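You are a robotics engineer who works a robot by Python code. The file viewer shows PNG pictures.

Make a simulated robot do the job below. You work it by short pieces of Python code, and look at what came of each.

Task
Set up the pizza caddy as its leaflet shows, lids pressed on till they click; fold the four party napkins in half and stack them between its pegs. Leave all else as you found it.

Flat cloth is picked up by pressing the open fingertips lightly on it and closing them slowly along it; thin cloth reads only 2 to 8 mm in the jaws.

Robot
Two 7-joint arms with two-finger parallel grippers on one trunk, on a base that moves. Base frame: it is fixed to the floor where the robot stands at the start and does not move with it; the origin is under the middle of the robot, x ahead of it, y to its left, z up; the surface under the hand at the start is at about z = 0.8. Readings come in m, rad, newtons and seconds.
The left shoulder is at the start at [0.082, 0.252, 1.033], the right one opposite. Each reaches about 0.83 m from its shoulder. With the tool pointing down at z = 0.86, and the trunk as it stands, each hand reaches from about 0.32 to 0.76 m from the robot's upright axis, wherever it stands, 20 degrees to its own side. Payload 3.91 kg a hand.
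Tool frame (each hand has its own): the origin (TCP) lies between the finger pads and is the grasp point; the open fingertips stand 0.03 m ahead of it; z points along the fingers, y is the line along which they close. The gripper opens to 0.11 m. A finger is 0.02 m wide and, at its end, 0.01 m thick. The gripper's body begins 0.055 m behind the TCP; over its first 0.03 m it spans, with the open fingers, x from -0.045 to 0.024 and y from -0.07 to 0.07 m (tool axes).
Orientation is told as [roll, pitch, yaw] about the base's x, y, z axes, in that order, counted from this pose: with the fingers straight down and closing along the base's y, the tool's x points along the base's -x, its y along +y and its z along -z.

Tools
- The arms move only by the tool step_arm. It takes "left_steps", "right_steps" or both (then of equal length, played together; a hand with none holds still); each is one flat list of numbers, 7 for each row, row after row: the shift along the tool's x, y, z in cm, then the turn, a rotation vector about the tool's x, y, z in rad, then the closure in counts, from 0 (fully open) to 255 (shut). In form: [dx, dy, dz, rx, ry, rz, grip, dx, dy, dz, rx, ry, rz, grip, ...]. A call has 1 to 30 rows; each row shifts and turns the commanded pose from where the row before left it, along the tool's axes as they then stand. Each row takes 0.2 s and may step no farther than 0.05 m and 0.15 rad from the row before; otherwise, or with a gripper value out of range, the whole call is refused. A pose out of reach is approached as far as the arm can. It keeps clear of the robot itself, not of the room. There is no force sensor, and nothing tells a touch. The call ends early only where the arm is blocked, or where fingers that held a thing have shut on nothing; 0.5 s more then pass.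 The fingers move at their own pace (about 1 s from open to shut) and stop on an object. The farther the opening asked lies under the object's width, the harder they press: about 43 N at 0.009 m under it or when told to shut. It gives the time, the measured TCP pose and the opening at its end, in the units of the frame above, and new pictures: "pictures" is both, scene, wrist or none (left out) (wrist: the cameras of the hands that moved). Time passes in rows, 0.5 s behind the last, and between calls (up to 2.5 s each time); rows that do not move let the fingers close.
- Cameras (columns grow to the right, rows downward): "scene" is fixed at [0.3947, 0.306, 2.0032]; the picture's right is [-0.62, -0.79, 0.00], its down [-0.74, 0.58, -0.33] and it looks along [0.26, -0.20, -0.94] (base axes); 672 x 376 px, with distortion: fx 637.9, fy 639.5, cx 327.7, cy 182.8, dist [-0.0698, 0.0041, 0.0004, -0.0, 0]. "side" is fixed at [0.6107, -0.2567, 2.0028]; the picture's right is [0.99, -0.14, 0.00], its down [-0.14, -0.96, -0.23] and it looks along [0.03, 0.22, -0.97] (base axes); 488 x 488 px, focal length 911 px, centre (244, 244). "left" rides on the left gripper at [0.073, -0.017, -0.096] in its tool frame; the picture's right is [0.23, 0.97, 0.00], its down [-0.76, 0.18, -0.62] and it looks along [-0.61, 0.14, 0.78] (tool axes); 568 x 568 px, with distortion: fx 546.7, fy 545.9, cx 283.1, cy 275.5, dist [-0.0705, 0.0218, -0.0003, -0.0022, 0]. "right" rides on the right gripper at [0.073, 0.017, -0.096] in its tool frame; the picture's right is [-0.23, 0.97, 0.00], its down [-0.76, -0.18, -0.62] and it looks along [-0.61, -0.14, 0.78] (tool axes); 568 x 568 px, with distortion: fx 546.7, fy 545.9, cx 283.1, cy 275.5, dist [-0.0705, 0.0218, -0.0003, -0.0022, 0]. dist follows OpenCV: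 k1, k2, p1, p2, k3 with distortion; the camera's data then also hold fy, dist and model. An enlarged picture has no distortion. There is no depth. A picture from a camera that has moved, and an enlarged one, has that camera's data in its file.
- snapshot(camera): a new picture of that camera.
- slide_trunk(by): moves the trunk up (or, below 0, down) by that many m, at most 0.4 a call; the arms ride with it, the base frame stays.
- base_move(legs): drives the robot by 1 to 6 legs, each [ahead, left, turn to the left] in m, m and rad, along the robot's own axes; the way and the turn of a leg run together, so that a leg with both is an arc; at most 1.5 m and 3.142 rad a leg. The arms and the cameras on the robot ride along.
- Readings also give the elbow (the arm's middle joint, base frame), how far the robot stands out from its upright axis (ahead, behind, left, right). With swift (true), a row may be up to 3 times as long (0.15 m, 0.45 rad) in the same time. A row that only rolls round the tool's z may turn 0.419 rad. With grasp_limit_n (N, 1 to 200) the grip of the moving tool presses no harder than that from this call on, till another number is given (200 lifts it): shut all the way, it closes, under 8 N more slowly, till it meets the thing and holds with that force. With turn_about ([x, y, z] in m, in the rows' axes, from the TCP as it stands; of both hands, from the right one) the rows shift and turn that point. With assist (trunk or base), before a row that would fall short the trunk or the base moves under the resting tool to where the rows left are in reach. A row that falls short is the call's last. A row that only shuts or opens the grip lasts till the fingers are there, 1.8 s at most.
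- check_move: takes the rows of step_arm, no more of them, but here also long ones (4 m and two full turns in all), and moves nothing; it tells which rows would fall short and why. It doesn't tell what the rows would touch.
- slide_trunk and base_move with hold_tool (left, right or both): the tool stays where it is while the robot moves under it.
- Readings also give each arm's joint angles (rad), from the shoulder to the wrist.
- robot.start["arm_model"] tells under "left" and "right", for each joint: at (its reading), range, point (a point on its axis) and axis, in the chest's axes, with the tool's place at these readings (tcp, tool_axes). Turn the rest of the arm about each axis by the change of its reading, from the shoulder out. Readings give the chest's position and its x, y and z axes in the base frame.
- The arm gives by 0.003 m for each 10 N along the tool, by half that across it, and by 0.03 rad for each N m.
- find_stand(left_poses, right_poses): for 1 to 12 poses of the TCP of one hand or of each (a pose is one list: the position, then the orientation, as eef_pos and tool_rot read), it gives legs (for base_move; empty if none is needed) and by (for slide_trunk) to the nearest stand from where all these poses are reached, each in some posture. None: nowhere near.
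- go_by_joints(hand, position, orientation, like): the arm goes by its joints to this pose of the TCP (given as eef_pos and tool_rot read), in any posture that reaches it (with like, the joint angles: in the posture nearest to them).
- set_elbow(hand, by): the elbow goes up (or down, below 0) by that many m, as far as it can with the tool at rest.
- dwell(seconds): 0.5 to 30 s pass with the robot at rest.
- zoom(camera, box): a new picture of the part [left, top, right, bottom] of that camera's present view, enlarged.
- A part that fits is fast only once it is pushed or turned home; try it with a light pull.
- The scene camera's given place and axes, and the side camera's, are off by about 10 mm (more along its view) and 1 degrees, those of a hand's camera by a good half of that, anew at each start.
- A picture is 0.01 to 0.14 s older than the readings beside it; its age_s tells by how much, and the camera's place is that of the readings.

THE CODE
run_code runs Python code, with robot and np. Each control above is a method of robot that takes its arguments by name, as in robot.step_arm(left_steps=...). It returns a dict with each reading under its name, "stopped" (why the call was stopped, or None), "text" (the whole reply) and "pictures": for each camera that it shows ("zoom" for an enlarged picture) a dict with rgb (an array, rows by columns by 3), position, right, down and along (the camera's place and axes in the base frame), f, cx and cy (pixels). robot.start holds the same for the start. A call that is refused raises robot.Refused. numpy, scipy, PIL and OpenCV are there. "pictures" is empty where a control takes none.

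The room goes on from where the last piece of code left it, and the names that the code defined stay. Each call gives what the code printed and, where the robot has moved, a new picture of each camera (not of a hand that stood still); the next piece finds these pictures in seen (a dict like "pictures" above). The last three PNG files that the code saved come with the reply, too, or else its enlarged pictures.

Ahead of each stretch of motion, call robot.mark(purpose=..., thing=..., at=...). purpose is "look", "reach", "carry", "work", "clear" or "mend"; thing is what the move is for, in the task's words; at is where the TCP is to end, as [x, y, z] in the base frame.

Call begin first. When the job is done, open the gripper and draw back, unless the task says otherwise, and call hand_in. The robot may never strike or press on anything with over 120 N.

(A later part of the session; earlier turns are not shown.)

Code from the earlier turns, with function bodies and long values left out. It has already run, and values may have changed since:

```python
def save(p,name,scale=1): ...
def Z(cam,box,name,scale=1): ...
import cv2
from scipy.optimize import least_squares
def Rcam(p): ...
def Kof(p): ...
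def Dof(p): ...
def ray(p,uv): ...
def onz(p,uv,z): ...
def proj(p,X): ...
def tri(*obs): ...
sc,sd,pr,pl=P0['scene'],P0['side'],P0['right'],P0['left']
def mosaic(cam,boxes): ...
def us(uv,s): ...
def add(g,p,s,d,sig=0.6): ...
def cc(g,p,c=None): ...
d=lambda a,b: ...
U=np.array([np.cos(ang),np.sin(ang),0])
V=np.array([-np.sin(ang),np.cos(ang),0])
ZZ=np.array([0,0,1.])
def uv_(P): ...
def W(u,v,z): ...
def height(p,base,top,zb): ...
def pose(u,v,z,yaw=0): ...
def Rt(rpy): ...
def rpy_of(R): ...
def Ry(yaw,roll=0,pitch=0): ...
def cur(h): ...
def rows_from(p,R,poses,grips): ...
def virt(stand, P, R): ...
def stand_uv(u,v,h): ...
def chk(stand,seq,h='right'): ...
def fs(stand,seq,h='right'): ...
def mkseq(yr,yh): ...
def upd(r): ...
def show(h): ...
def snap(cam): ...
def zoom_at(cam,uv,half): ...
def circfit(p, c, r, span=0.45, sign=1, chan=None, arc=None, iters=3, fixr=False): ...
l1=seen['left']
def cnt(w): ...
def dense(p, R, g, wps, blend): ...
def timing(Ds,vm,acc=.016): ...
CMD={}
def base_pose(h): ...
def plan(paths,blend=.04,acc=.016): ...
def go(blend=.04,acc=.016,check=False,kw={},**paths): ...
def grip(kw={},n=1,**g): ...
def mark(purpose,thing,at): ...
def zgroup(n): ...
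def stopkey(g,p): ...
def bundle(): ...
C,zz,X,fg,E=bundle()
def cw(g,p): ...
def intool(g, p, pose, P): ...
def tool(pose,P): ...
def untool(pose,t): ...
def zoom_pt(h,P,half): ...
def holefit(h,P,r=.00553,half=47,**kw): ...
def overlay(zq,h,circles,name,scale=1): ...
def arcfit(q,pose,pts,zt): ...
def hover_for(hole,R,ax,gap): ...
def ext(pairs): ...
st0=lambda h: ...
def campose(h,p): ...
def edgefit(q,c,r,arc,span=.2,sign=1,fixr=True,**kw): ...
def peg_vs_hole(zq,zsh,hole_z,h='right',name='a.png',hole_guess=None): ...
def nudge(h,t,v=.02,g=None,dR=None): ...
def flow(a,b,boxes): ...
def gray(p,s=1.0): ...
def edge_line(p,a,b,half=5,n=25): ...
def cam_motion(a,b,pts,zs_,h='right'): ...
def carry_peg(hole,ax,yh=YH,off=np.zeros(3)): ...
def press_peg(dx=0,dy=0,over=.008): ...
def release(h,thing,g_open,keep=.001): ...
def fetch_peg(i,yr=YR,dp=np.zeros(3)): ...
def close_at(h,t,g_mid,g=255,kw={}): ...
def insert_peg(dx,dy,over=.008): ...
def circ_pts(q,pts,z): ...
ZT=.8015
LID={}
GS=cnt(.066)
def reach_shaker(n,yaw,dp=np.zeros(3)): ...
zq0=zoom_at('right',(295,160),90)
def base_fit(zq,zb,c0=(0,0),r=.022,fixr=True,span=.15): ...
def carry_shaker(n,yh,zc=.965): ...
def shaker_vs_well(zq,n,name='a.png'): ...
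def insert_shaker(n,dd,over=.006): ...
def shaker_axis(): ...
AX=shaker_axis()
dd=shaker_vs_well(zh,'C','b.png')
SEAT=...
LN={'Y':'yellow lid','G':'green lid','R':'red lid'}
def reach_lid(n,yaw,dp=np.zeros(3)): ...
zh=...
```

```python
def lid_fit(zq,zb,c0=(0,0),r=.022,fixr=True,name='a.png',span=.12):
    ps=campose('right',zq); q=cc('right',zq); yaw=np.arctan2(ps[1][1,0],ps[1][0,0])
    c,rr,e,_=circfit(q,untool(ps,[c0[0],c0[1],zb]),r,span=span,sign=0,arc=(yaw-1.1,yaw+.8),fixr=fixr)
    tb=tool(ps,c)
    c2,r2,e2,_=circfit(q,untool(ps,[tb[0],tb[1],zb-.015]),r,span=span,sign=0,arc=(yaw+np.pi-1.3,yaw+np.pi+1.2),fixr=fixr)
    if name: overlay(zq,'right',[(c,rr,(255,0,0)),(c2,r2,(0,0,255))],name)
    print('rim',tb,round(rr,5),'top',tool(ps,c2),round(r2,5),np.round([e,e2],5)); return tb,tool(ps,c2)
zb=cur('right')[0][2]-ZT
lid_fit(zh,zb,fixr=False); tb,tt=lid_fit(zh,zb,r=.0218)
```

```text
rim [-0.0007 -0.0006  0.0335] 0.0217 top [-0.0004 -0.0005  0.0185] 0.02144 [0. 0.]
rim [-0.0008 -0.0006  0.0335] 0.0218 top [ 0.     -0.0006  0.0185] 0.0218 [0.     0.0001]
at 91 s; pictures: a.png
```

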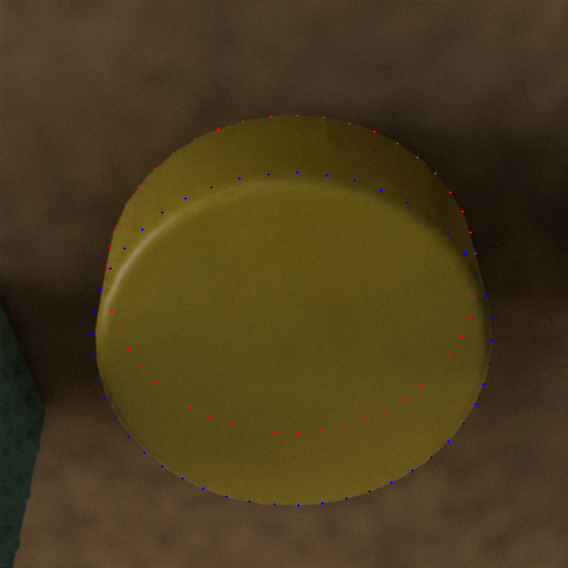

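```python
# label edge heights of a shaker, from the kept close picture of the held parmesan shaker
ps=campose('right',zq0); q=cc('right',zq0)
for nm,pts in(('label low',[(62,374),(100,305),(170,250),(280,222),(380,243),(450,296),(490,350)]),('label high',[(55,474),(135,413),(247,380),(365,385),(465,432)]),('shoulder',[(40,550),(130,488),(280,453),(400,473),(500,530)])):
    s=least_squares(lambda z:[np.linalg.norm(tool(ps,onz(q,p,ps[0][2]-.0666+z[0]))[:2]-[.0003,-.0009])-.0221 for p in pts],[.04]); print(nm,s.x,np.abs(s.fun).max())
grip(right=255); ZL=cur('right')[0][2]-ZT
zl0_=zoom_at('right',(290,215),115); tb,tt=lid_fit(zl0_,ZL,r=.0217); AXL=tb.copy()
def carry_lid(n,s):
    p,R=CMD['right']; foot,yh=SEAT[s]
    h1=hover_for(foot+[0,0,.0835]-W(.0015,.0015,0),Ry(yh),AXL,.010)
    path=[(np.r_[p[:2],.92],R),(np.r_[h1[:2]*.65+p[:2]*.35,.965],Ry(yh)),(np.r_[h1[:2],.965],Ry(yh)),(h1,Ry(yh),None,.025)]
    c=go(right=path,check=True,blend=[.05,.03,.02,0]); print(c)
    if 'every' in c[1]:
        mark('carry',LN[n],h1); go(right=path,blend=[.05,.03,.02,0])
carry_lid('Y','P')
zh=zoom_at('right',(295,190),125); save(zh,'b.png',1.5)
```

```text
label low [0.0331] 0.0015211346052197879
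label high [0.0589] 0.00047301236384668377
shoulder [0.0694] 0.000309265628846752
right uvz [ 0.5497 -0.0178  0.835 ] rpy [0.003  0.003  0.0044] open 0.0412 q [2.264, 1.754, -1.693, 2.367, -1.595, 1.567, -2.173] t 92.2
rim [-0.0001 -0.0002  0.0335] 0.0217 top [ 0.0004 -0.0002  0.0185] 0.0217 [0. 0.]
(11, 'every row is in reach')
right uvz [0.7061 0.2143 0.9375] rpy [0.004  0.     0.1024] open 0.0412 q [2.354, 0.831, -1.559, 1.665, -1.426, 1.709, -2.039] t 94.9
   rows 11 err mm [ 1.2  1.5 -1.1]
at 95 s; pictures: scene, right, side, a.png, b.png
```

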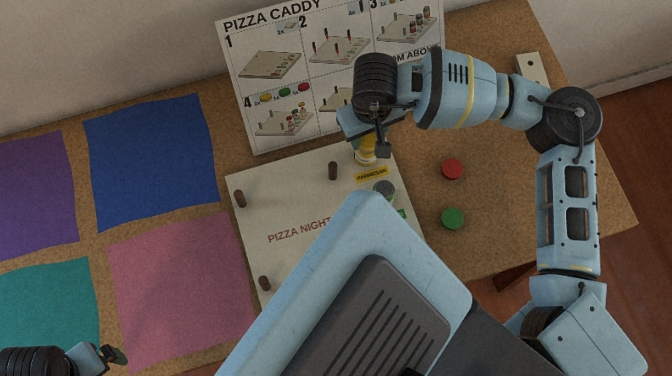

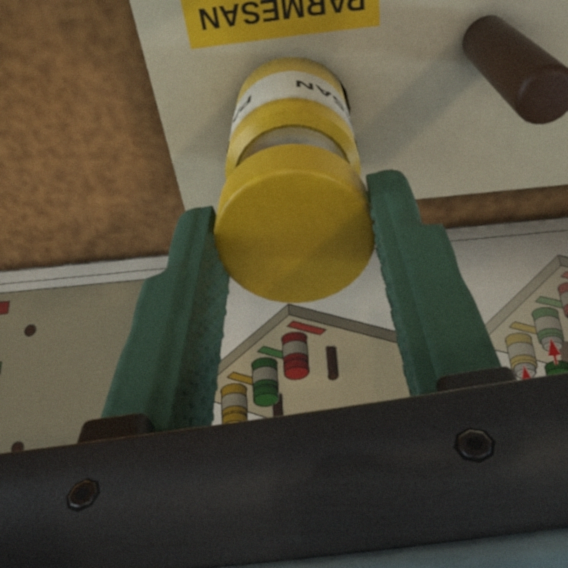

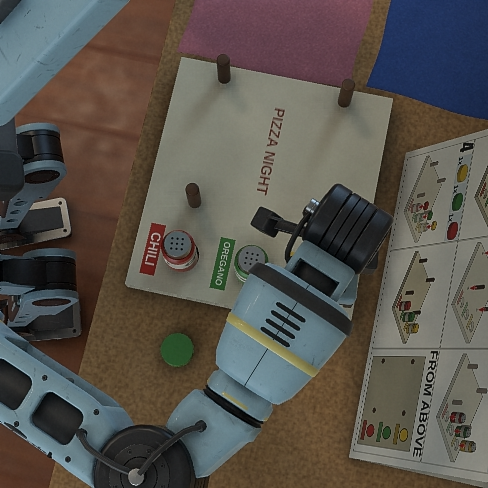

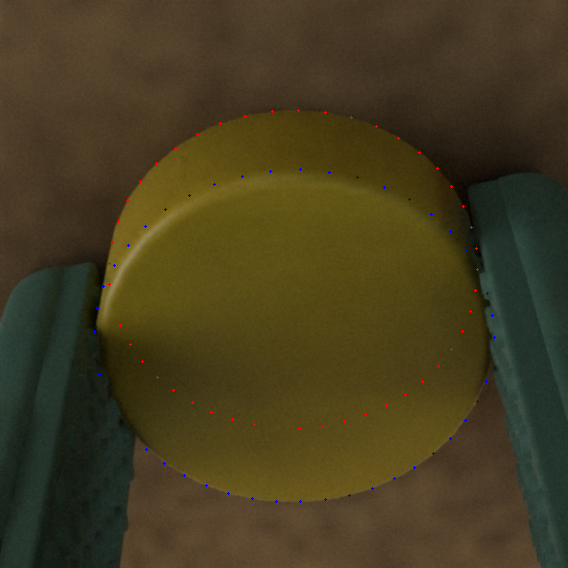

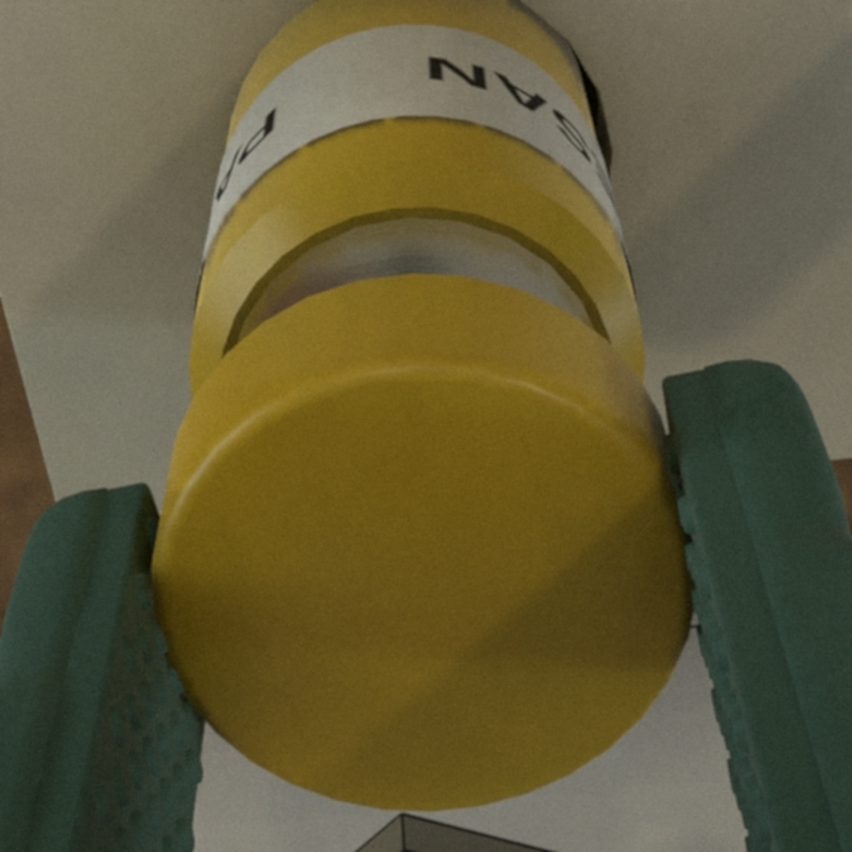

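```python
def lid_vs_neck(zq,s,name='a.png'):
    ps=campose('right',zq); q=cc('right',zq); yaw=np.arctan2(ps[1][1,0],ps[1][0,0]); zf=ps[0][2]-SEAT[s][0][2]
    c,rr,e,_=circfit(q,untool(ps,AXL),.0217,span=.06,sign=0,arc=(yaw-.8,yaw+.5),fixr=True)
    c2,_,e2,_=circfit(q,untool(ps,[AXL[0],AXL[1],zf-.0589]),.0221,span=.13,sign=1,arc=(yaw-1.,yaw+.7),fixr=True,chan=[0,0,1])
    t2=tool(ps,c2)
    c3,r3,e3,_=circfit(q,untool(ps,[t2[0],t2[1],zf-.0725]),.0183,span=.08,sign=-1,arc=(yaw-1.1,yaw+.8),fixr=True,chan=[.3,.3,1])
    overlay(zq,'right',[(c,rr,(255,0,0)),(c2,.0221,(0,0,255)),(c3,r3,(0,255,255))],name)
    a,b,b3=tool(ps,c),t2,tool(ps,c3); print('lid',a,'label',b,'neck',b3,'by seat',tool(ps,SEAT[s][0]),np.round([e,e2,e3],5)); return np.r_[((b+b3)/2-a)[:2],b3[2]-a[2]]
dd=lid_vs_neck(zh,'P'); print(dd)
```

```text
lid [-0.0001 -0.0003  0.0335] label [-0.     -0.0005  0.067 ] neck [-0.0006 -0.0004  0.0534] by seat [-0.0007 -0.0006  0.1259] [0.     0.     0.0001]
[-0.0002 -0.0002  0.0199]
at 95 s; pictures: a.png
```

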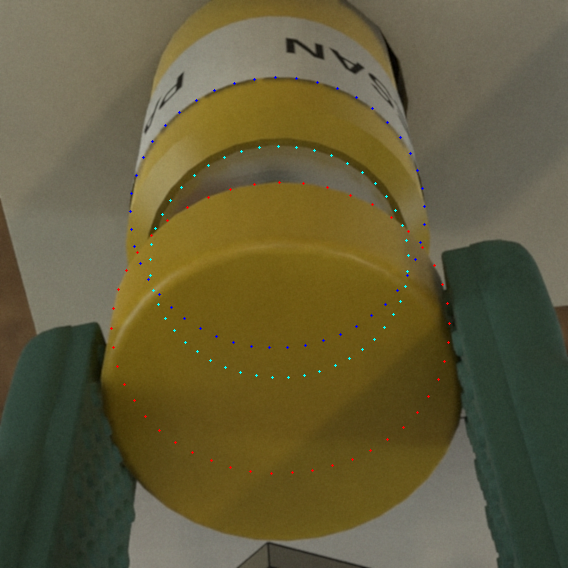

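```python
p,R=CMD['right']; zseatL=cur('right')[0][2]-dd[2]; print('expected seat',zseatL)
a=p+R@np.array([dd[0]+.0004,dd[1],.004]); b=np.r_[a[:2],zseatL]
mark('work','yellow lid',b); go(right=[(a,R,None,.007),(b,R,None,.006)],blend=.002)
zA=zoom_at('right',(295,190),125); 
go(right=[(b-[0,0,.010],R,None,.005)])
zB=zoom_at('right',(295,190),125); save(np.hstack([zA['rgb'],zB['rgb']]),'a.png')
for zq in(zA,zB): print(campose('right',zq)[0][2]); lid_fit(zq,ZL,r=.0217,name=None,span=.06)
```

```text
expected seat 0.9176165678317788
right uvz [0.7061 0.214  0.9194] rpy [0.004  0.     0.1024] open 0.0412 q [2.321, 0.84, -1.566, 1.679, -1.45, 1.677, -2.035] t 95.9
   rows 4 err mm [1.4 1.4 1.8]
right uvz [0.7055 0.2145 0.9179] rpy [ 0.005  -0.005   0.1004] open 0.0412 q [2.316, 0.84, -1.564, 1.681, -1.456, 1.674, -2.033] t 96.7
   rows 3 err mm [ 0.8  1.9 10.3]
0.9191527757847945
rim [-0.0001 -0.0002  0.0335] 0.0217 top [ 0.0005 -0.0002  0.0185] 0.0217 [0.     0.0001]
0.9182104659484671
rim [-0.0001 -0.0002  0.0335] 0.0217 top [ 0.0005 -0.0002  0.0185] 0.0217 [0.     0.0001]
at 97 s; pictures: scene, right, side, a.png
```

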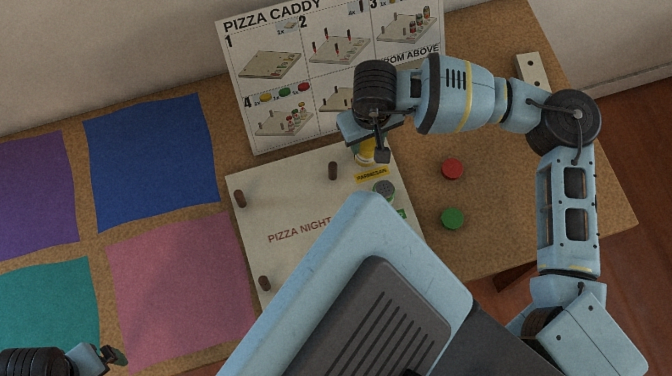

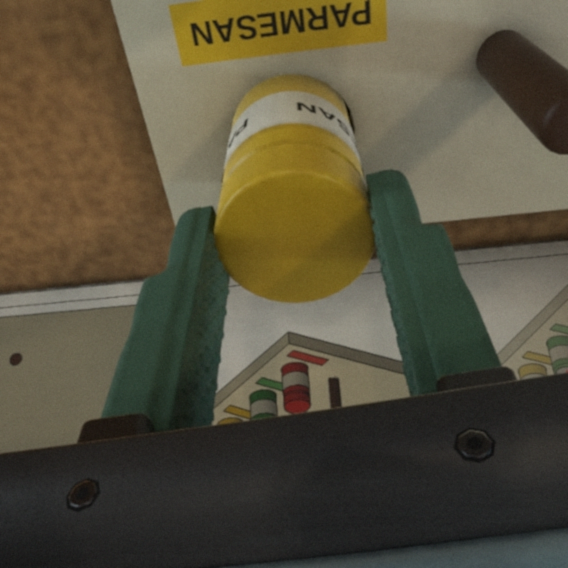

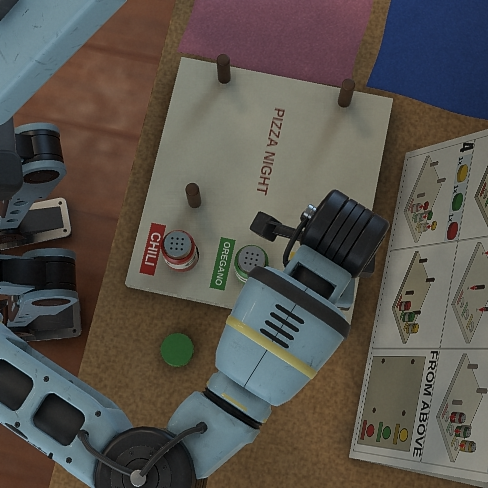

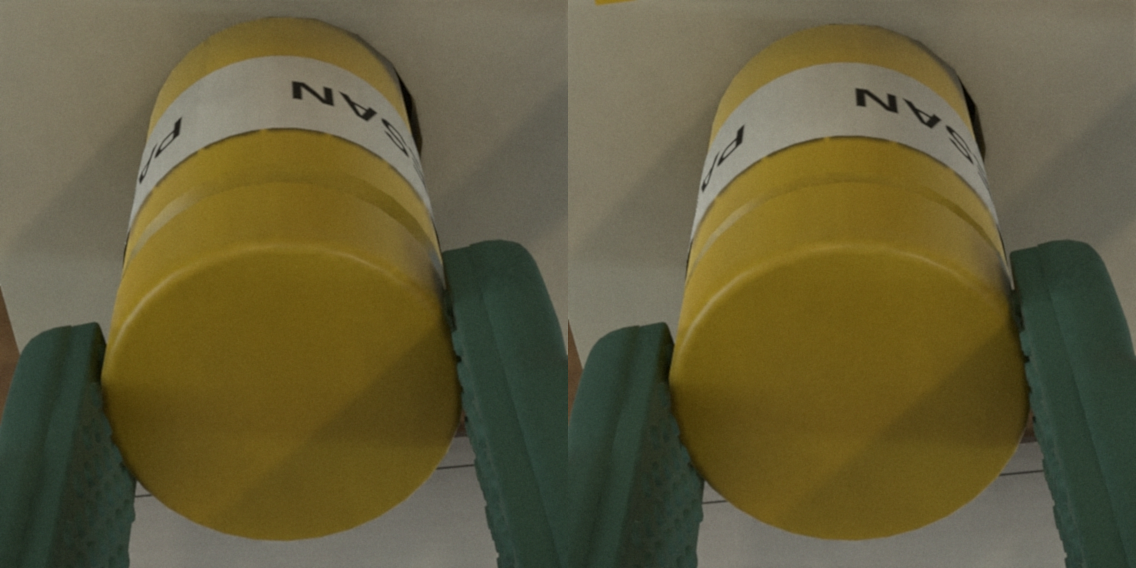

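```python
def label_h(zq,guess=.0136):
    # how far the label's upper edge lies below the lid's rim, taking it as coaxial with the lid
    ps=campose('right',zq); q=cc('right',zq); yaw=np.arctan2(ps[1][1,0],ps[1][0,0])
    c2,_,e2,_=circfit(q,untool(ps,[AXL[0],AXL[1],AXL[2]+guess]),.0221,span=.16,sign=1,arc=(yaw-1.,yaw+.7),fixr=True,chan=[0,0,1]); t=tool(ps,c2)
    return round((guess+(t[0]-AXL[0])/.53)*1000,2)
def pull_test(n):
    p,R=CMD['right']; zs=cur('right')[0][2]; zB=zoom_at('right',(295,190),125)
    mark('work',LN[n],np.r_[p[:2],zs+.005]); go(right=[(np.r_[p[:2],zs+.005],R,None,.007)])
    zC=zoom_at('right',(295,190),125); save(np.hstack([zB['rgb'],zC['rgb']]),'a.png')
    a,b=label_h(zB),label_h(zC); print('hand rose',(cur('right')[0][2]-zs)*1000,'label below rim before/after',a,b); return zs,a,b
print(label_h(zA)); zsY,a_,b_=pull_test('Y')
```

```text
14.87
right uvz [0.7059 0.2141 0.9222] rpy [0.004  0.     0.1024] open 0.0412 q [2.321, 0.838, -1.557, 1.679, -1.449, 1.688, -2.033] t 97.7
   rows 3 err mm [ 1.2  1.5 -0.7]
hand rose 4.2999999999999705 label below rim before/after 13.32 13.32
at 98 s; pictures: scene, right, side, a.png
```

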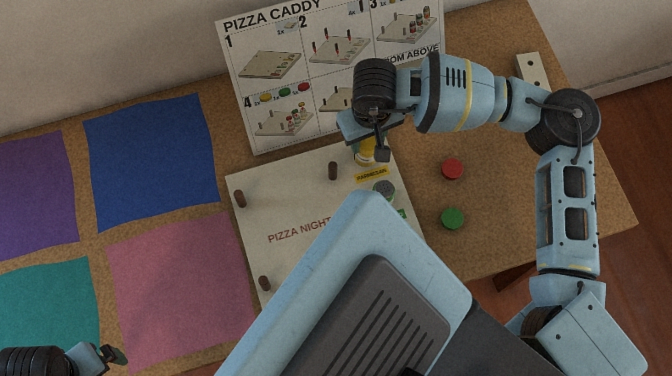

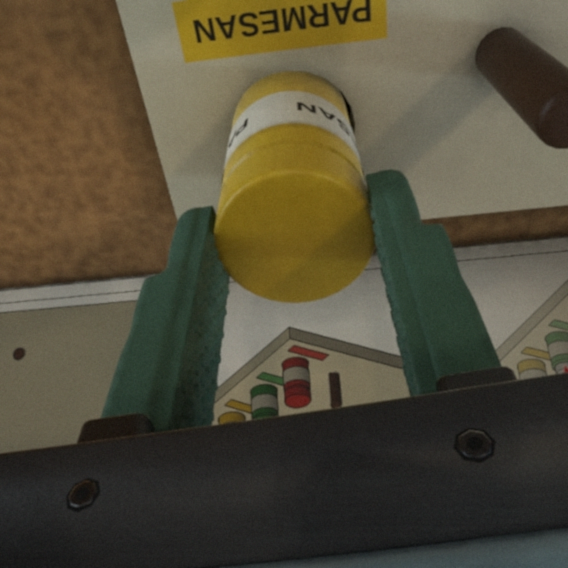

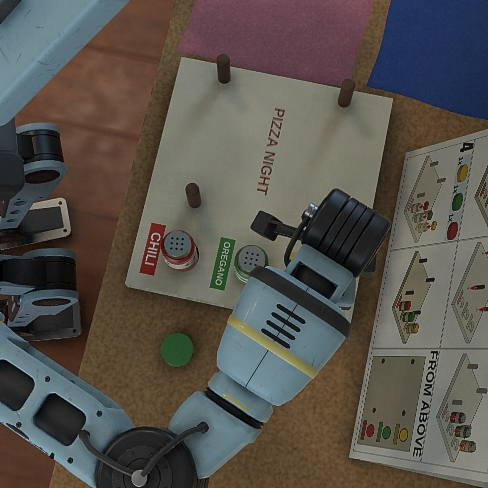

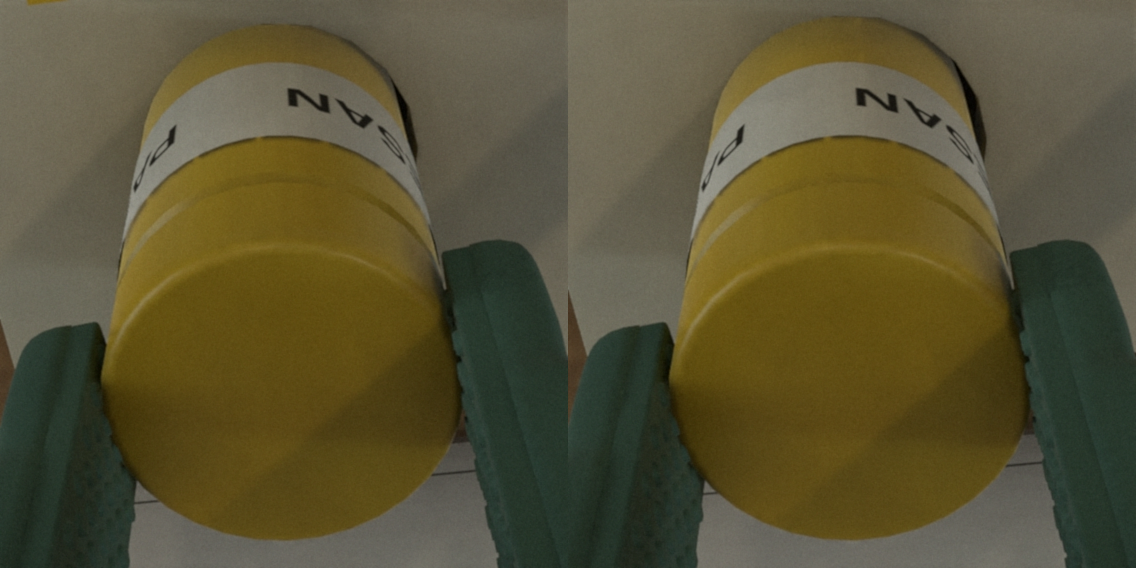

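```python
def reach_lid(n,yaw,dp=np.zeros(3)):
    p,R=CMD['right']; g=np.r_[LID[n][:2],.836]+dp
    path=[(np.r_[p[:2],.96],R),(np.r_[g[:2],.945],Ry(yaw),GS),(g,Ry(yaw),None,.035)]
    c=go(right=path,check=True,blend=[.015,.045,0]); print(c)
    if 'every' in c[1]:
        mark('reach',LN[n],g); go(right=path,blend=[.015,.045,0]); return True
def set_back(n,zs):
    p,R=CMD['right']; t=np.r_[p[:2],zs-.002]; mark('work',LN[n],t); go(right=[(t,R,None,.006)]); release('right',LN[n],GS)
set_back('Y',zsY)
if reach_lid('G',0.05,dp=W(.002,.0003,0)):
    zh=zoom_at('right',(290,215),115); tb,tt=lid_fit(zh,cur('right')[0][2]-ZT,r=.0217,span=.2)
```

```text
right uvz [0.7059 0.2143 0.9182] rpy [ 0.004  -0.002   0.1024] open 0.0412 q [2.314, 0.84, -1.559, 1.682, -1.456, 1.679, -2.033] t 98.4
   rows 2 err mm [1.1 1.7 2.3]
(11, 'every row is in reach')
right uvz [0.5392 0.0929 0.8354] rpy [-0.002   0.004   0.0514] open 0.0664 q [2.192, 1.396, -1.634, 2.44, -1.59, 1.548, -1.789] t 101.8
   rows 11 err mm [ 1.3  1.3 -0.6]
rim [-0.0004 -0.0005  0.0339] 0.0217 top [ 0.0006 -0.0003  0.0189] 0.0217 [0.     0.0001]
at 102 s; pictures: scene, right, side, a.png
```

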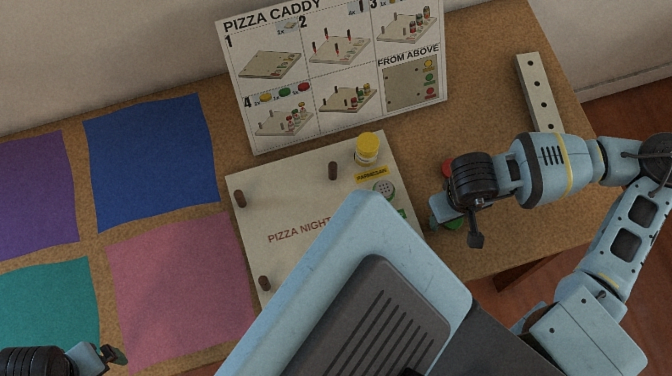

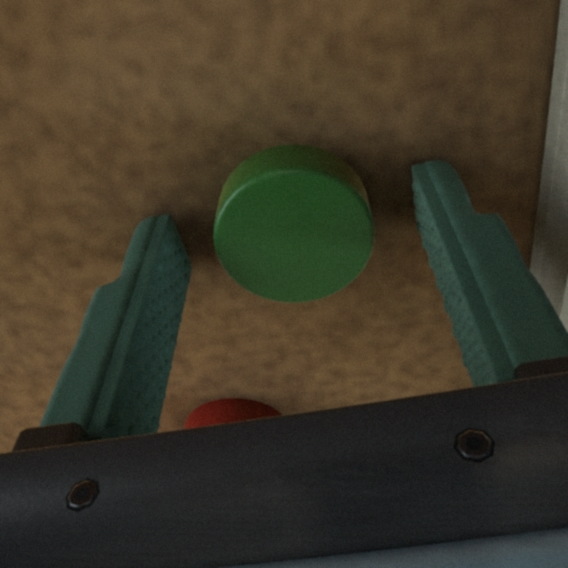

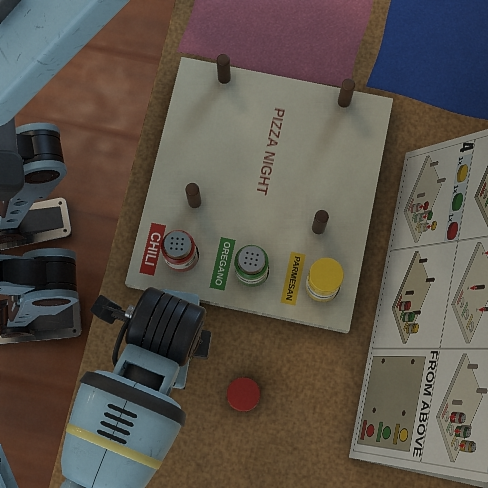

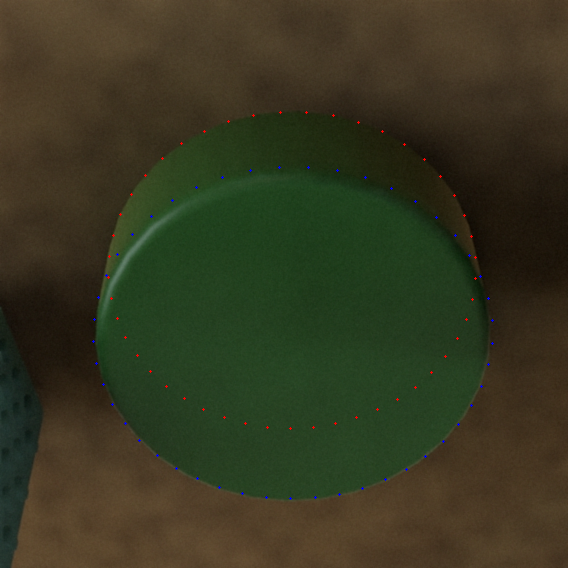

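```python
def carry_lid(n,s):
    p,R=CMD['right']; foot,yh=SEAT[s]
    h1=hover_for(foot+[0,0,.0835]-W(.0013,.0016,0),Ry(yh),AXL,.010)
    path=[(np.r_[p[:2],.96],R),(np.r_[h1[:2],.96],Ry(yh)),(h1,Ry(yh),None,.025)]
    c=go(right=path,check=True,blend=[.05,.015,0]); print(c)
    if 'every' in c[1]:
        mark('carry',LN[n],h1); go(right=path,blend=[.05,.015,0]); return True
grip(right=255); ZL=cur('right')[0][2]-ZT
tb,tt=lid_fit(zoom_at('right',(290,215),115),ZL,r=.0217,name=None); AXL=tb.copy()
if carry_lid('G','O'):
    zh=zoom_at('right',(295,190),125); dd=lid_vs_neck(zh,'O'); print(dd)
```

```text
right uvz [0.539  0.0929 0.8351] rpy [-0.002   0.004   0.0534] open 0.0418 q [2.192, 1.396, -1.634, 2.44, -1.592, 1.546, -1.789] t 102.8
rim [-0.0005 -0.0002  0.0336] 0.0217 top [ 0.0005 -0.      0.0186] 0.0217 [0.     0.0001]
(9, 'every row is in reach')
right uvz [0.612  0.2143 0.9388] rpy [0.002  0.003  0.1504] open 0.0418 q [2.377, 0.918, -1.527, 2.025, -1.354, 1.702, -1.808] t 105.0
   rows 9 err mm [ 1.5  1.6 -0.3]
lid [-0.0005 -0.0002  0.0336] label [ 0.0004 -0.0012  0.0678] neck [-0.0001 -0.0011  0.0542] by seat [-0.0007 -0.0006  0.1267] [0.     0.     0.0001]
[ 0.0006 -0.001   0.0206]
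at 105 s; pictures: scene, right, side, a.png
```

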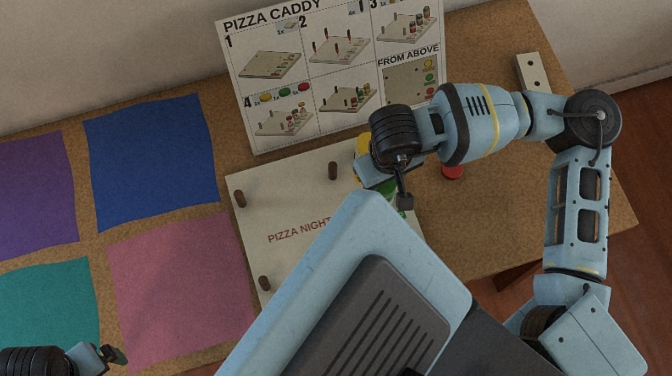

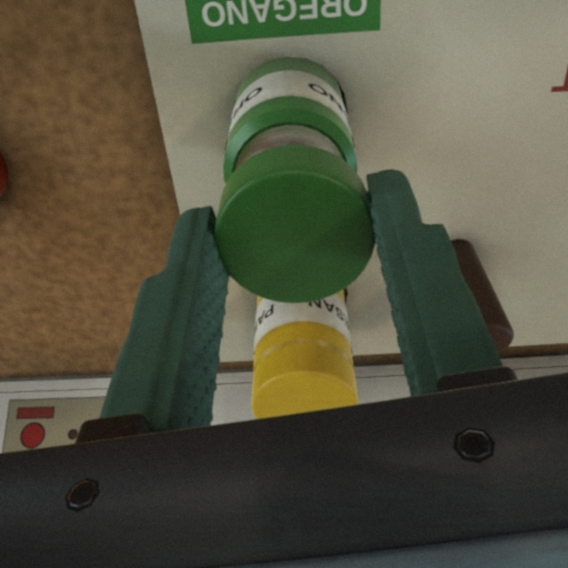

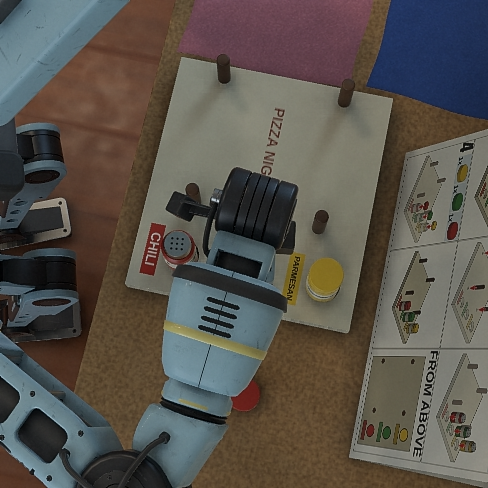

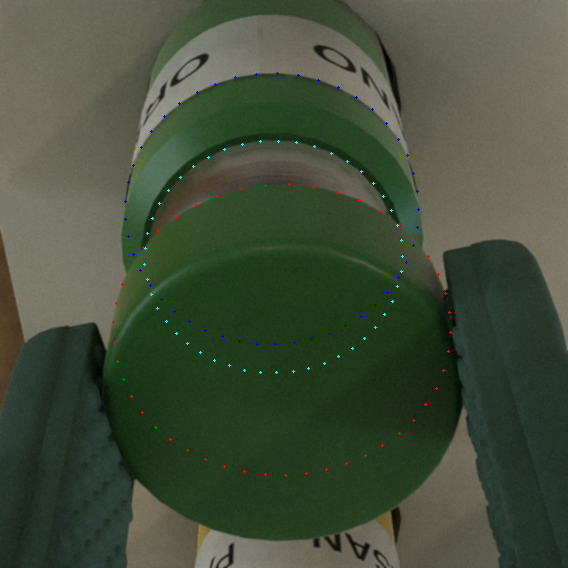

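```python
def press_lid(n,dd):
    p,R=CMD['right']; zs=cur('right')[0][2]-dd[2]
    a=p+R@np.array([dd[0]+.0003,dd[1],.004]); b=np.r_[a[:2],zs-.0105]
    mark('work',LN[n],np.r_[a[:2],zs]); go(right=[(a,R,None,.006),(b,R,None,.006)],blend=.002)
    e=cur('right')[0][2]-zs; print('above expected seat, mm',e*1000); return e
if press_lid('G',dd)<.0015: zsG,a_,b_=pull_test('G')
```

```text
right uvz [0.6109 0.2134 0.9183] rpy [ 0.004  -0.002   0.1504] open 0.0418 q [2.332, 0.93, -1.539, 2.047, -1.403, 1.669, -1.805] t 106.4
   rows 6 err mm [ 1.2  2.  10.6]
above expected seat, mm 0.09809066516641707
right uvz [0.6112 0.2136 0.9219] rpy [0.     0.004  0.1514] open 0.0418 q [2.386, 0.927, -1.574, 2.044, -1.37, 1.663, -1.806] t 107.5
   rows 3 err mm [ 1.6  2.1 -1.4]
hand rose 3.6000000000000476 label below rim before/after 13.11 13.06
at 108 s; pictures: scene, right, side, a.png
```

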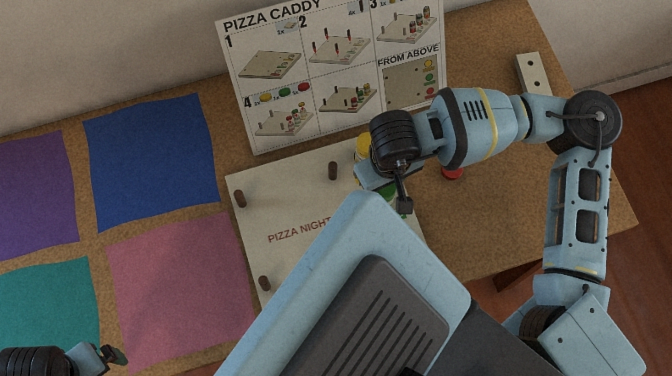

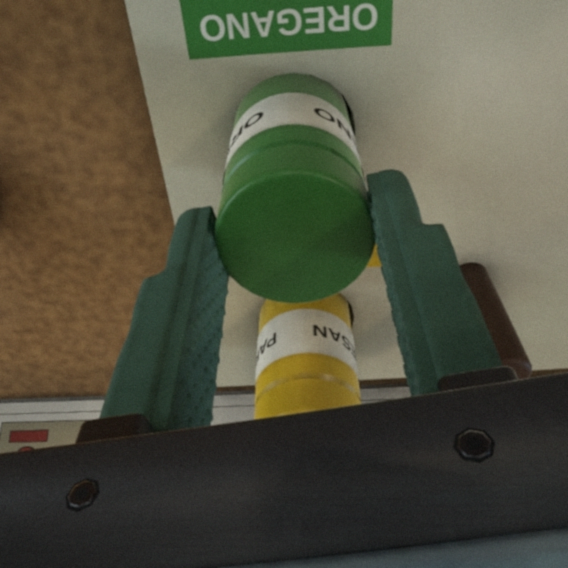

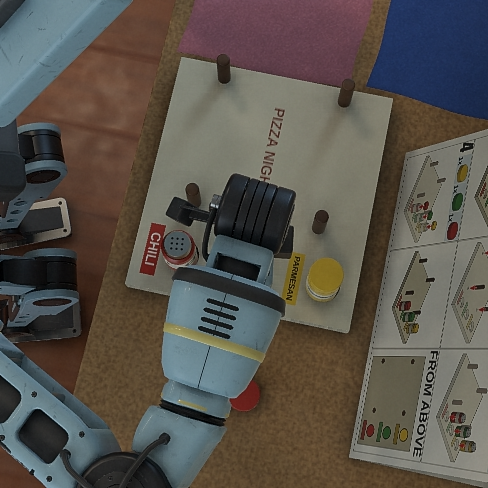

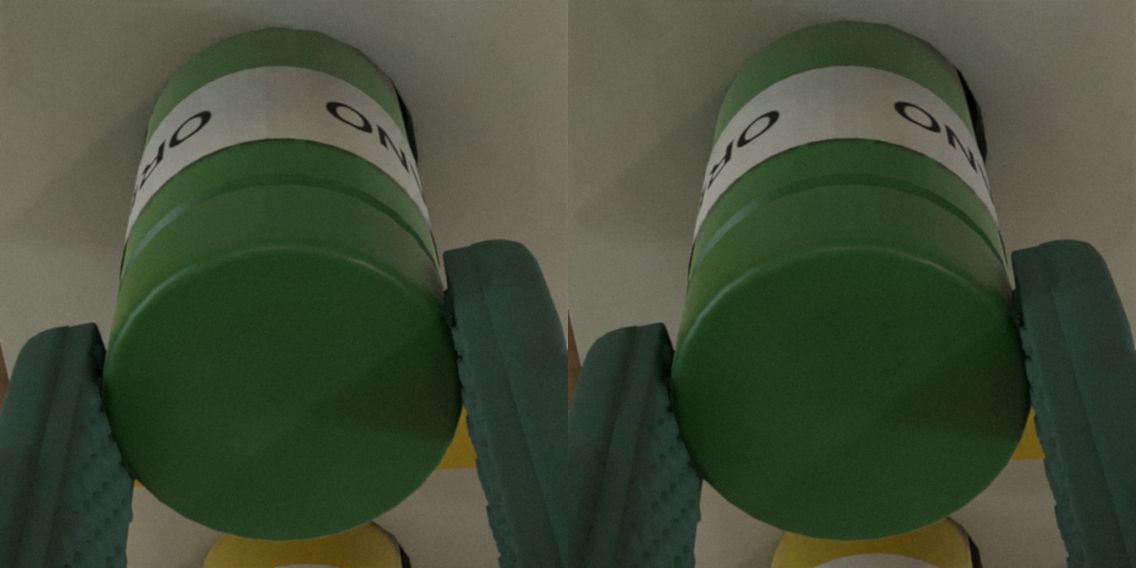

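```python
set_back('G',zsG)
if reach_lid('R',0.05,dp=W(.002,.0003,0)):
    zh=zoom_at('right',(290,215),115); tb,tt=lid_fit(zh,cur('right')[0][2]-ZT,r=.0217,span=.2)
```

```text
right uvz [0.6111 0.2132 0.9184] rpy [0.004  0.002  0.1504] open 0.0418 q [2.375, 0.93, -1.576, 2.047, -1.382, 1.655, -1.808] t 108.2
   rows 2 err mm [1.4 1.7 2.1]
(10, 'every row is in reach')
right uvz [0.6363 0.0542 0.8347] rpy [0.002  0.002  0.0554] open 0.0658 q [2.217, 1.384, -1.641, 2.096, -1.571, 1.546, -2.124] t 111.2
   rows 10 err mm [ 1.4  1.3 -1.3]
rim [0.     0.0006 0.0332] 0.0217 top [0.0009 0.0007 0.0182] 0.0217 [0.     0.0001]
at 111 s; pictures: scene, right, side, a.png
```

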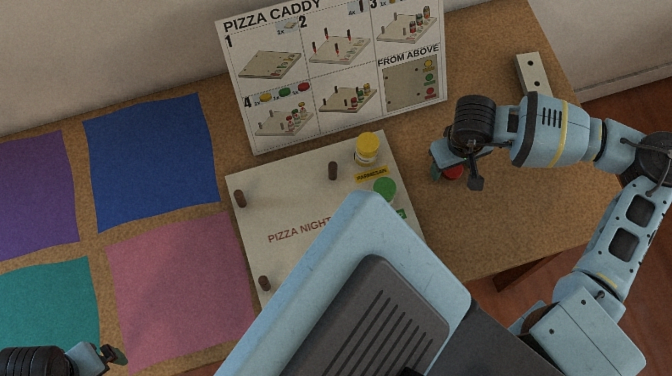

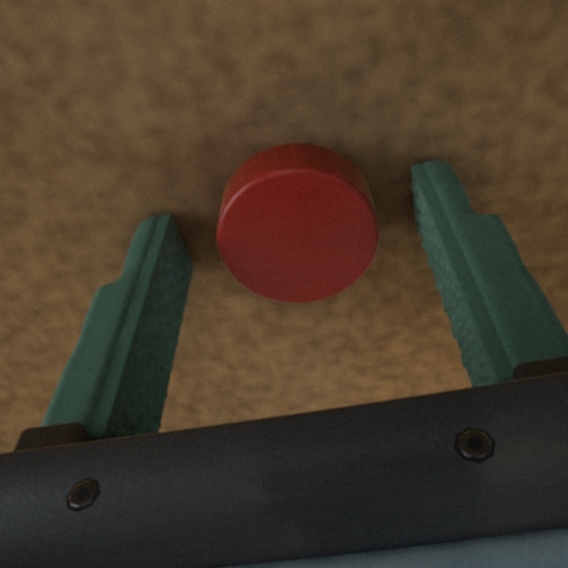

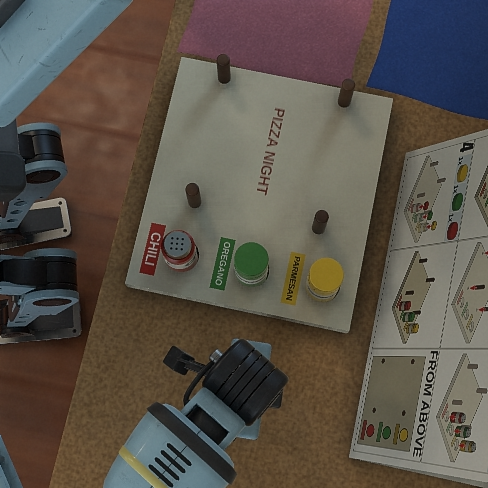

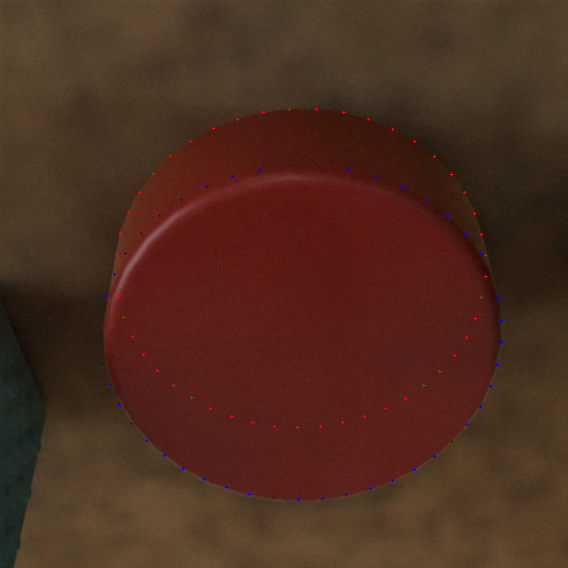

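```python
grip(right=255); ZL=cur('right')[0][2]-ZT
tb,tt=lid_fit(zoom_at('right',(290,215),115),ZL,r=.0217,name=None); AXL=tb.copy()
if carry_lid('R','C'):
    zh=zoom_at('right',(295,190),125); dd=lid_vs_neck(zh,'C'); print(dd)
```

```text
right uvz [0.6361 0.054  0.8355] rpy [0.002  0.002  0.0484] open 0.0418 q [2.217, 1.384, -1.639, 2.096, -1.571, 1.548, -2.117] t 112.3
rim [-0.0003 -0.0002  0.034 ] 0.0217 top [ 0.0004 -0.0002  0.019 ] 0.0217 [0.     0.0001]
(10, 'every row is in reach')
right uvz [0.5178 0.2132 0.9372] rpy [0.004  0.     0.1994] open 0.0418 q [2.44, 0.935, -1.511, 2.332, -1.26, 1.655, -1.566] t 114.7
   rows 10 err mm [ 0.9  1.5 -0.7]
lid [-0.0003 -0.0003  0.034 ] label [ 0.0004 -0.0008  0.0678] neck [-0.     -0.0007  0.0542] by seat [-0.0007 -0.0008  0.1267] [0.     0.     0.0001]
[ 0.0005 -0.0004  0.0202]
at 115 s; pictures: scene, right, side, a.png
```

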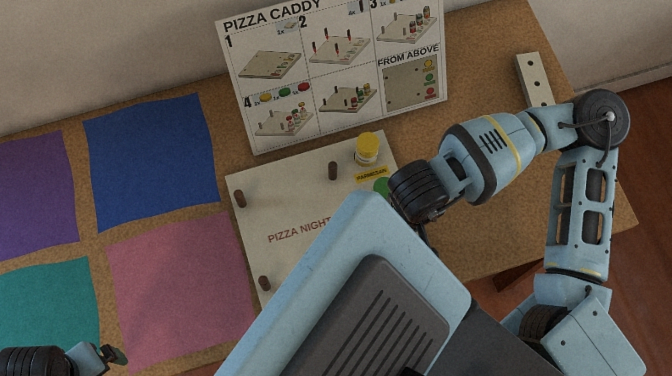

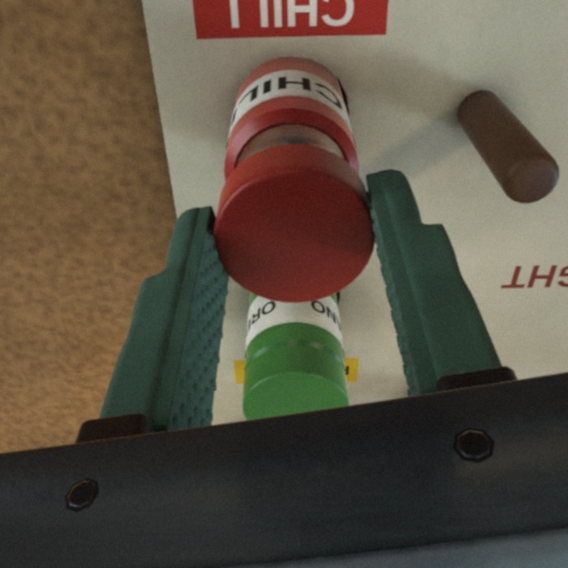

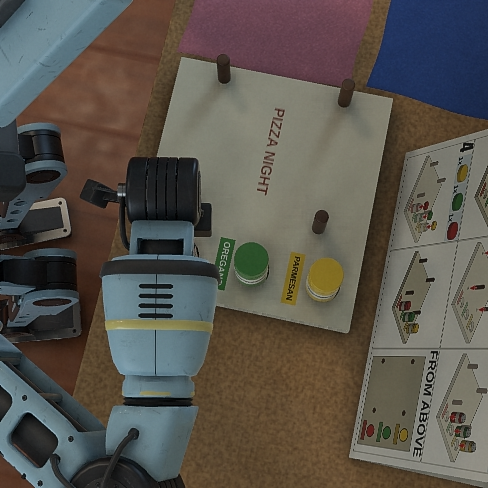

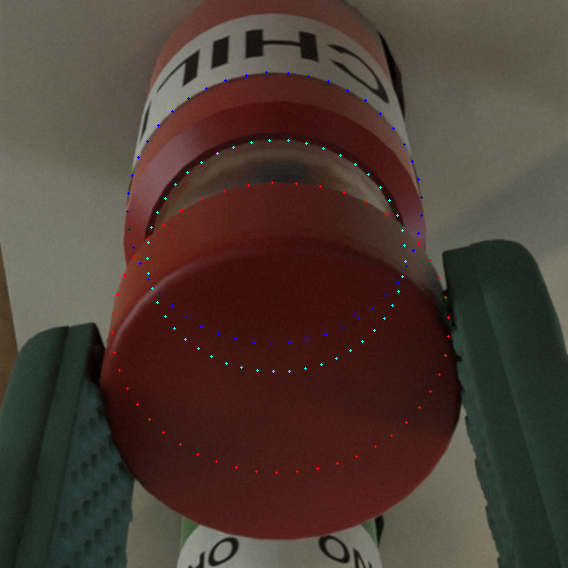

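```python
if press_lid('R',dd)<.0015: zsR,a_,b_=pull_test('R')
```

```text
right uvz [0.5168 0.2129 0.9171] rpy [ 0.005  -0.007   0.2004] open 0.0418 q [2.421, 0.946, -1.559, 2.358, -1.318, 1.613, -1.562] t 116.2
   rows 6 err mm [ 0.7  1.9 10.6]
above expected seat, mm 0.14506467998676165
right uvz [0.517  0.2127 0.9213] rpy [ 0.005  -0.002   0.2014] open 0.0418 q [2.426, 0.944, -1.546, 2.353, -1.299, 1.623, -1.564] t 117.1
   rows 3 err mm [ 0.9  1.6 -0.8]
hand rose 4.1999999999999815 label below rim before/after 13.31 13.2
at 117 s; pictures: scene, right, side, a.png
```

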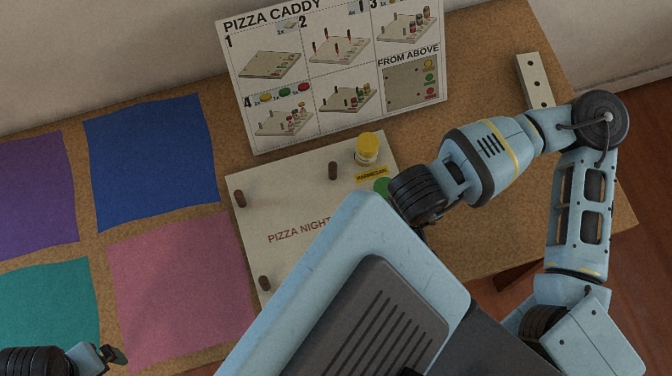

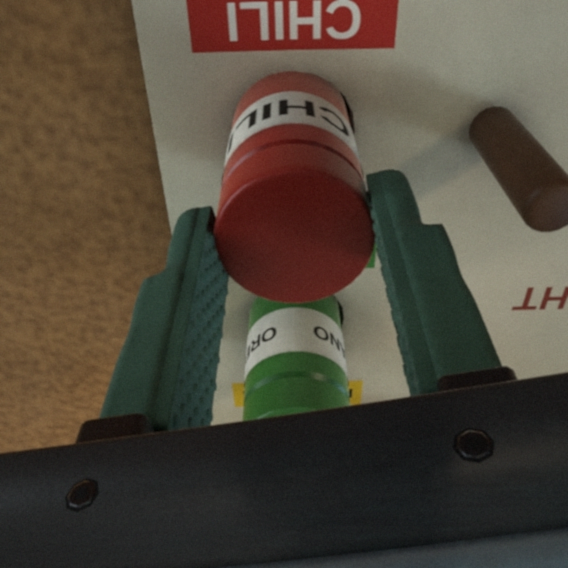

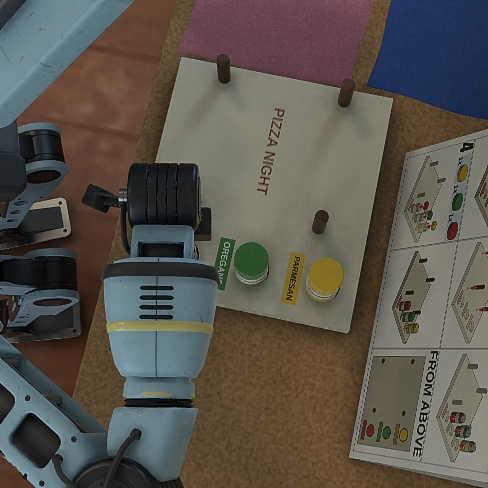

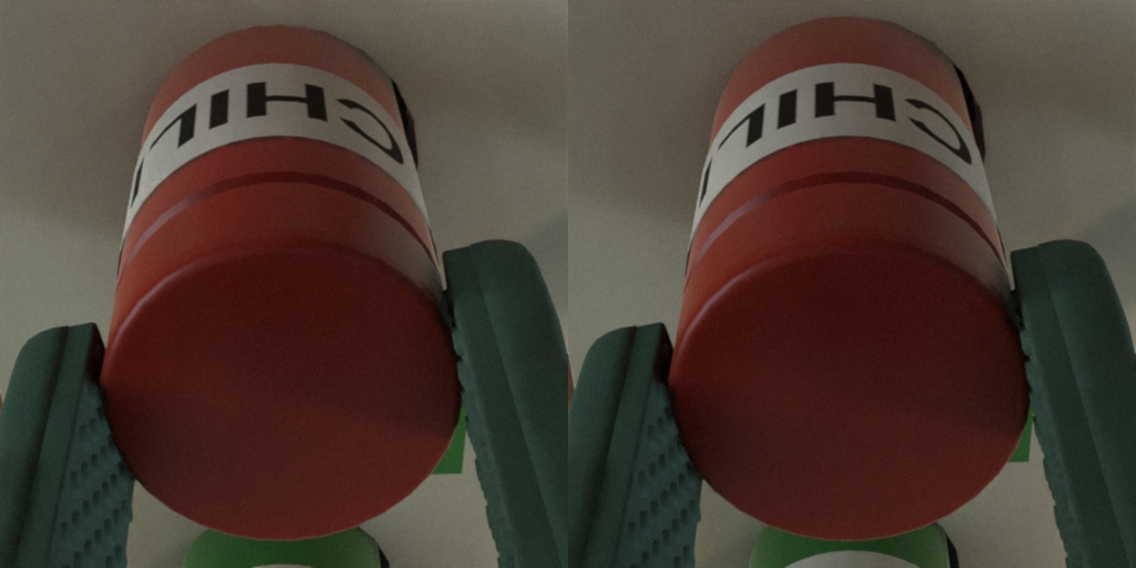

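```python
set_back('R',zsR)
scc=cc('scene',sc)
def mask_of(p,col):
    hsv=cv2.cvtColor(cv2.GaussianBlur(p['rgb'],(0,0),1.0),cv2.COLOR_RGB2HSV).astype(int); H,S,Vv=hsv[...,0],hsv[...,1],hsv[...,2]
    m={'pink':((H>158)|(H<2))&(S>60)&(S<175),'blue':(H>104)&(H<121)&(S>120),'purple':(H>=124)&(H<150)&(S>70),'teal':(H>80)&(H<99)&(S>120)}[col]&(Vv>25)
    n,lab,st,_=cv2.connectedComponentsWithStats(m.astype(np.uint8)); return (lab==1+st[1:,4].argmax()) if n>1 else m
def rect(p,u0,u1,v0,v1,z,res=.001):
    # top view: rows = u (far at top), columns = v (left at left)
    uu,vv=np.meshgrid(np.arange(u1,u0,-res),np.arange(v1,v0,-res),indexing='ij'); P=uu[...,None]*U+vv[...,None]*V+z*ZZ
    c=(P.reshape(-1,3)-p['position'])@Rcam(p); ok=(c[:,2]>.02)&(np.hypot(c[:,0],c[:,1])<.95*c[:,2])
    uv=proj(p,P.reshape(-1,3)); uv[~ok]=-10; uv=uv.reshape(*uu.shape,2).astype(np.float32)
    return cv2.remap(p['rgb'],uv[...,0],uv[...,1],cv2.INTER_LINEAR)
def gridded(im,u1,v1,res=.001,step=.05):
    im=np.ascontiguousarray(im.copy())
    for u in np.arange(np.floor(u1/step)*step,u1-im.shape[0]*res,-step):
        y=int(round((u1-u)/res)); im[y,::4]=255; cv2.putText(im,'%.2f'%u,(2,y-2),0,.35,(255,255,0))
    for v in np.arange(np.floor(v1/step)*step,v1-im.shape[1]*res,-step):
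        x=int(round((v1-v)/res)); im[::4,x]=255; cv2.putText(im,'%.2f'%v,(x+2,10),0,.35,(255,255,0))
    return im
A=rect(scc,.40,1.02,.45,1.1,.8025); B=rect(cw('left',l1),.40,1.02,.45,1.1,.8025)
save(np.hstack([gridded(A,1.02,1.1),gridded(B,1.02,1.1)]),'a.png')
for n in X:
    if n[:4] in('pink','blue','teal','purp'): print(n,uv_(X[n]))
for n,qs in dict(blue=[(82,122),(198,92)],purple=[(61,130)]).items(): print(n,[uv_(onz(scc,q,.8025)) for q in qs])
```

```text
right uvz [0.517  0.2127 0.9172] rpy [ 0.004  -0.004   0.2004] open 0.0418 q [2.416, 0.942, -1.552, 2.356, -1.314, 1.62, -1.562] t 117.8
   rows 2 err mm [0.9 1.6 2.1]
blueNL [0.7222 0.7588 0.8031]
blueNR [0.712  0.5107 0.8031]
pinkFL [0.6951 0.7527 0.8031]
pinkFR [0.6898 0.5047 0.8031]
pinkNL [0.4407 0.7565 0.8031]
pinkNR [0.4387 0.5077 0.8031]
purpNR [0.7201 0.7961 0.8031]
tealFR [0.6859 0.7876 0.8031]
tealNR [0.4348 0.8058 0.8031]
blue [array([0.9724, 0.7472, 0.8025]), array([0.9641, 0.4969, 0.8025])]
purple [array([0.9682, 0.7932, 0.8025])]
at 119 s; pictures: scene, right, side, a.png
```

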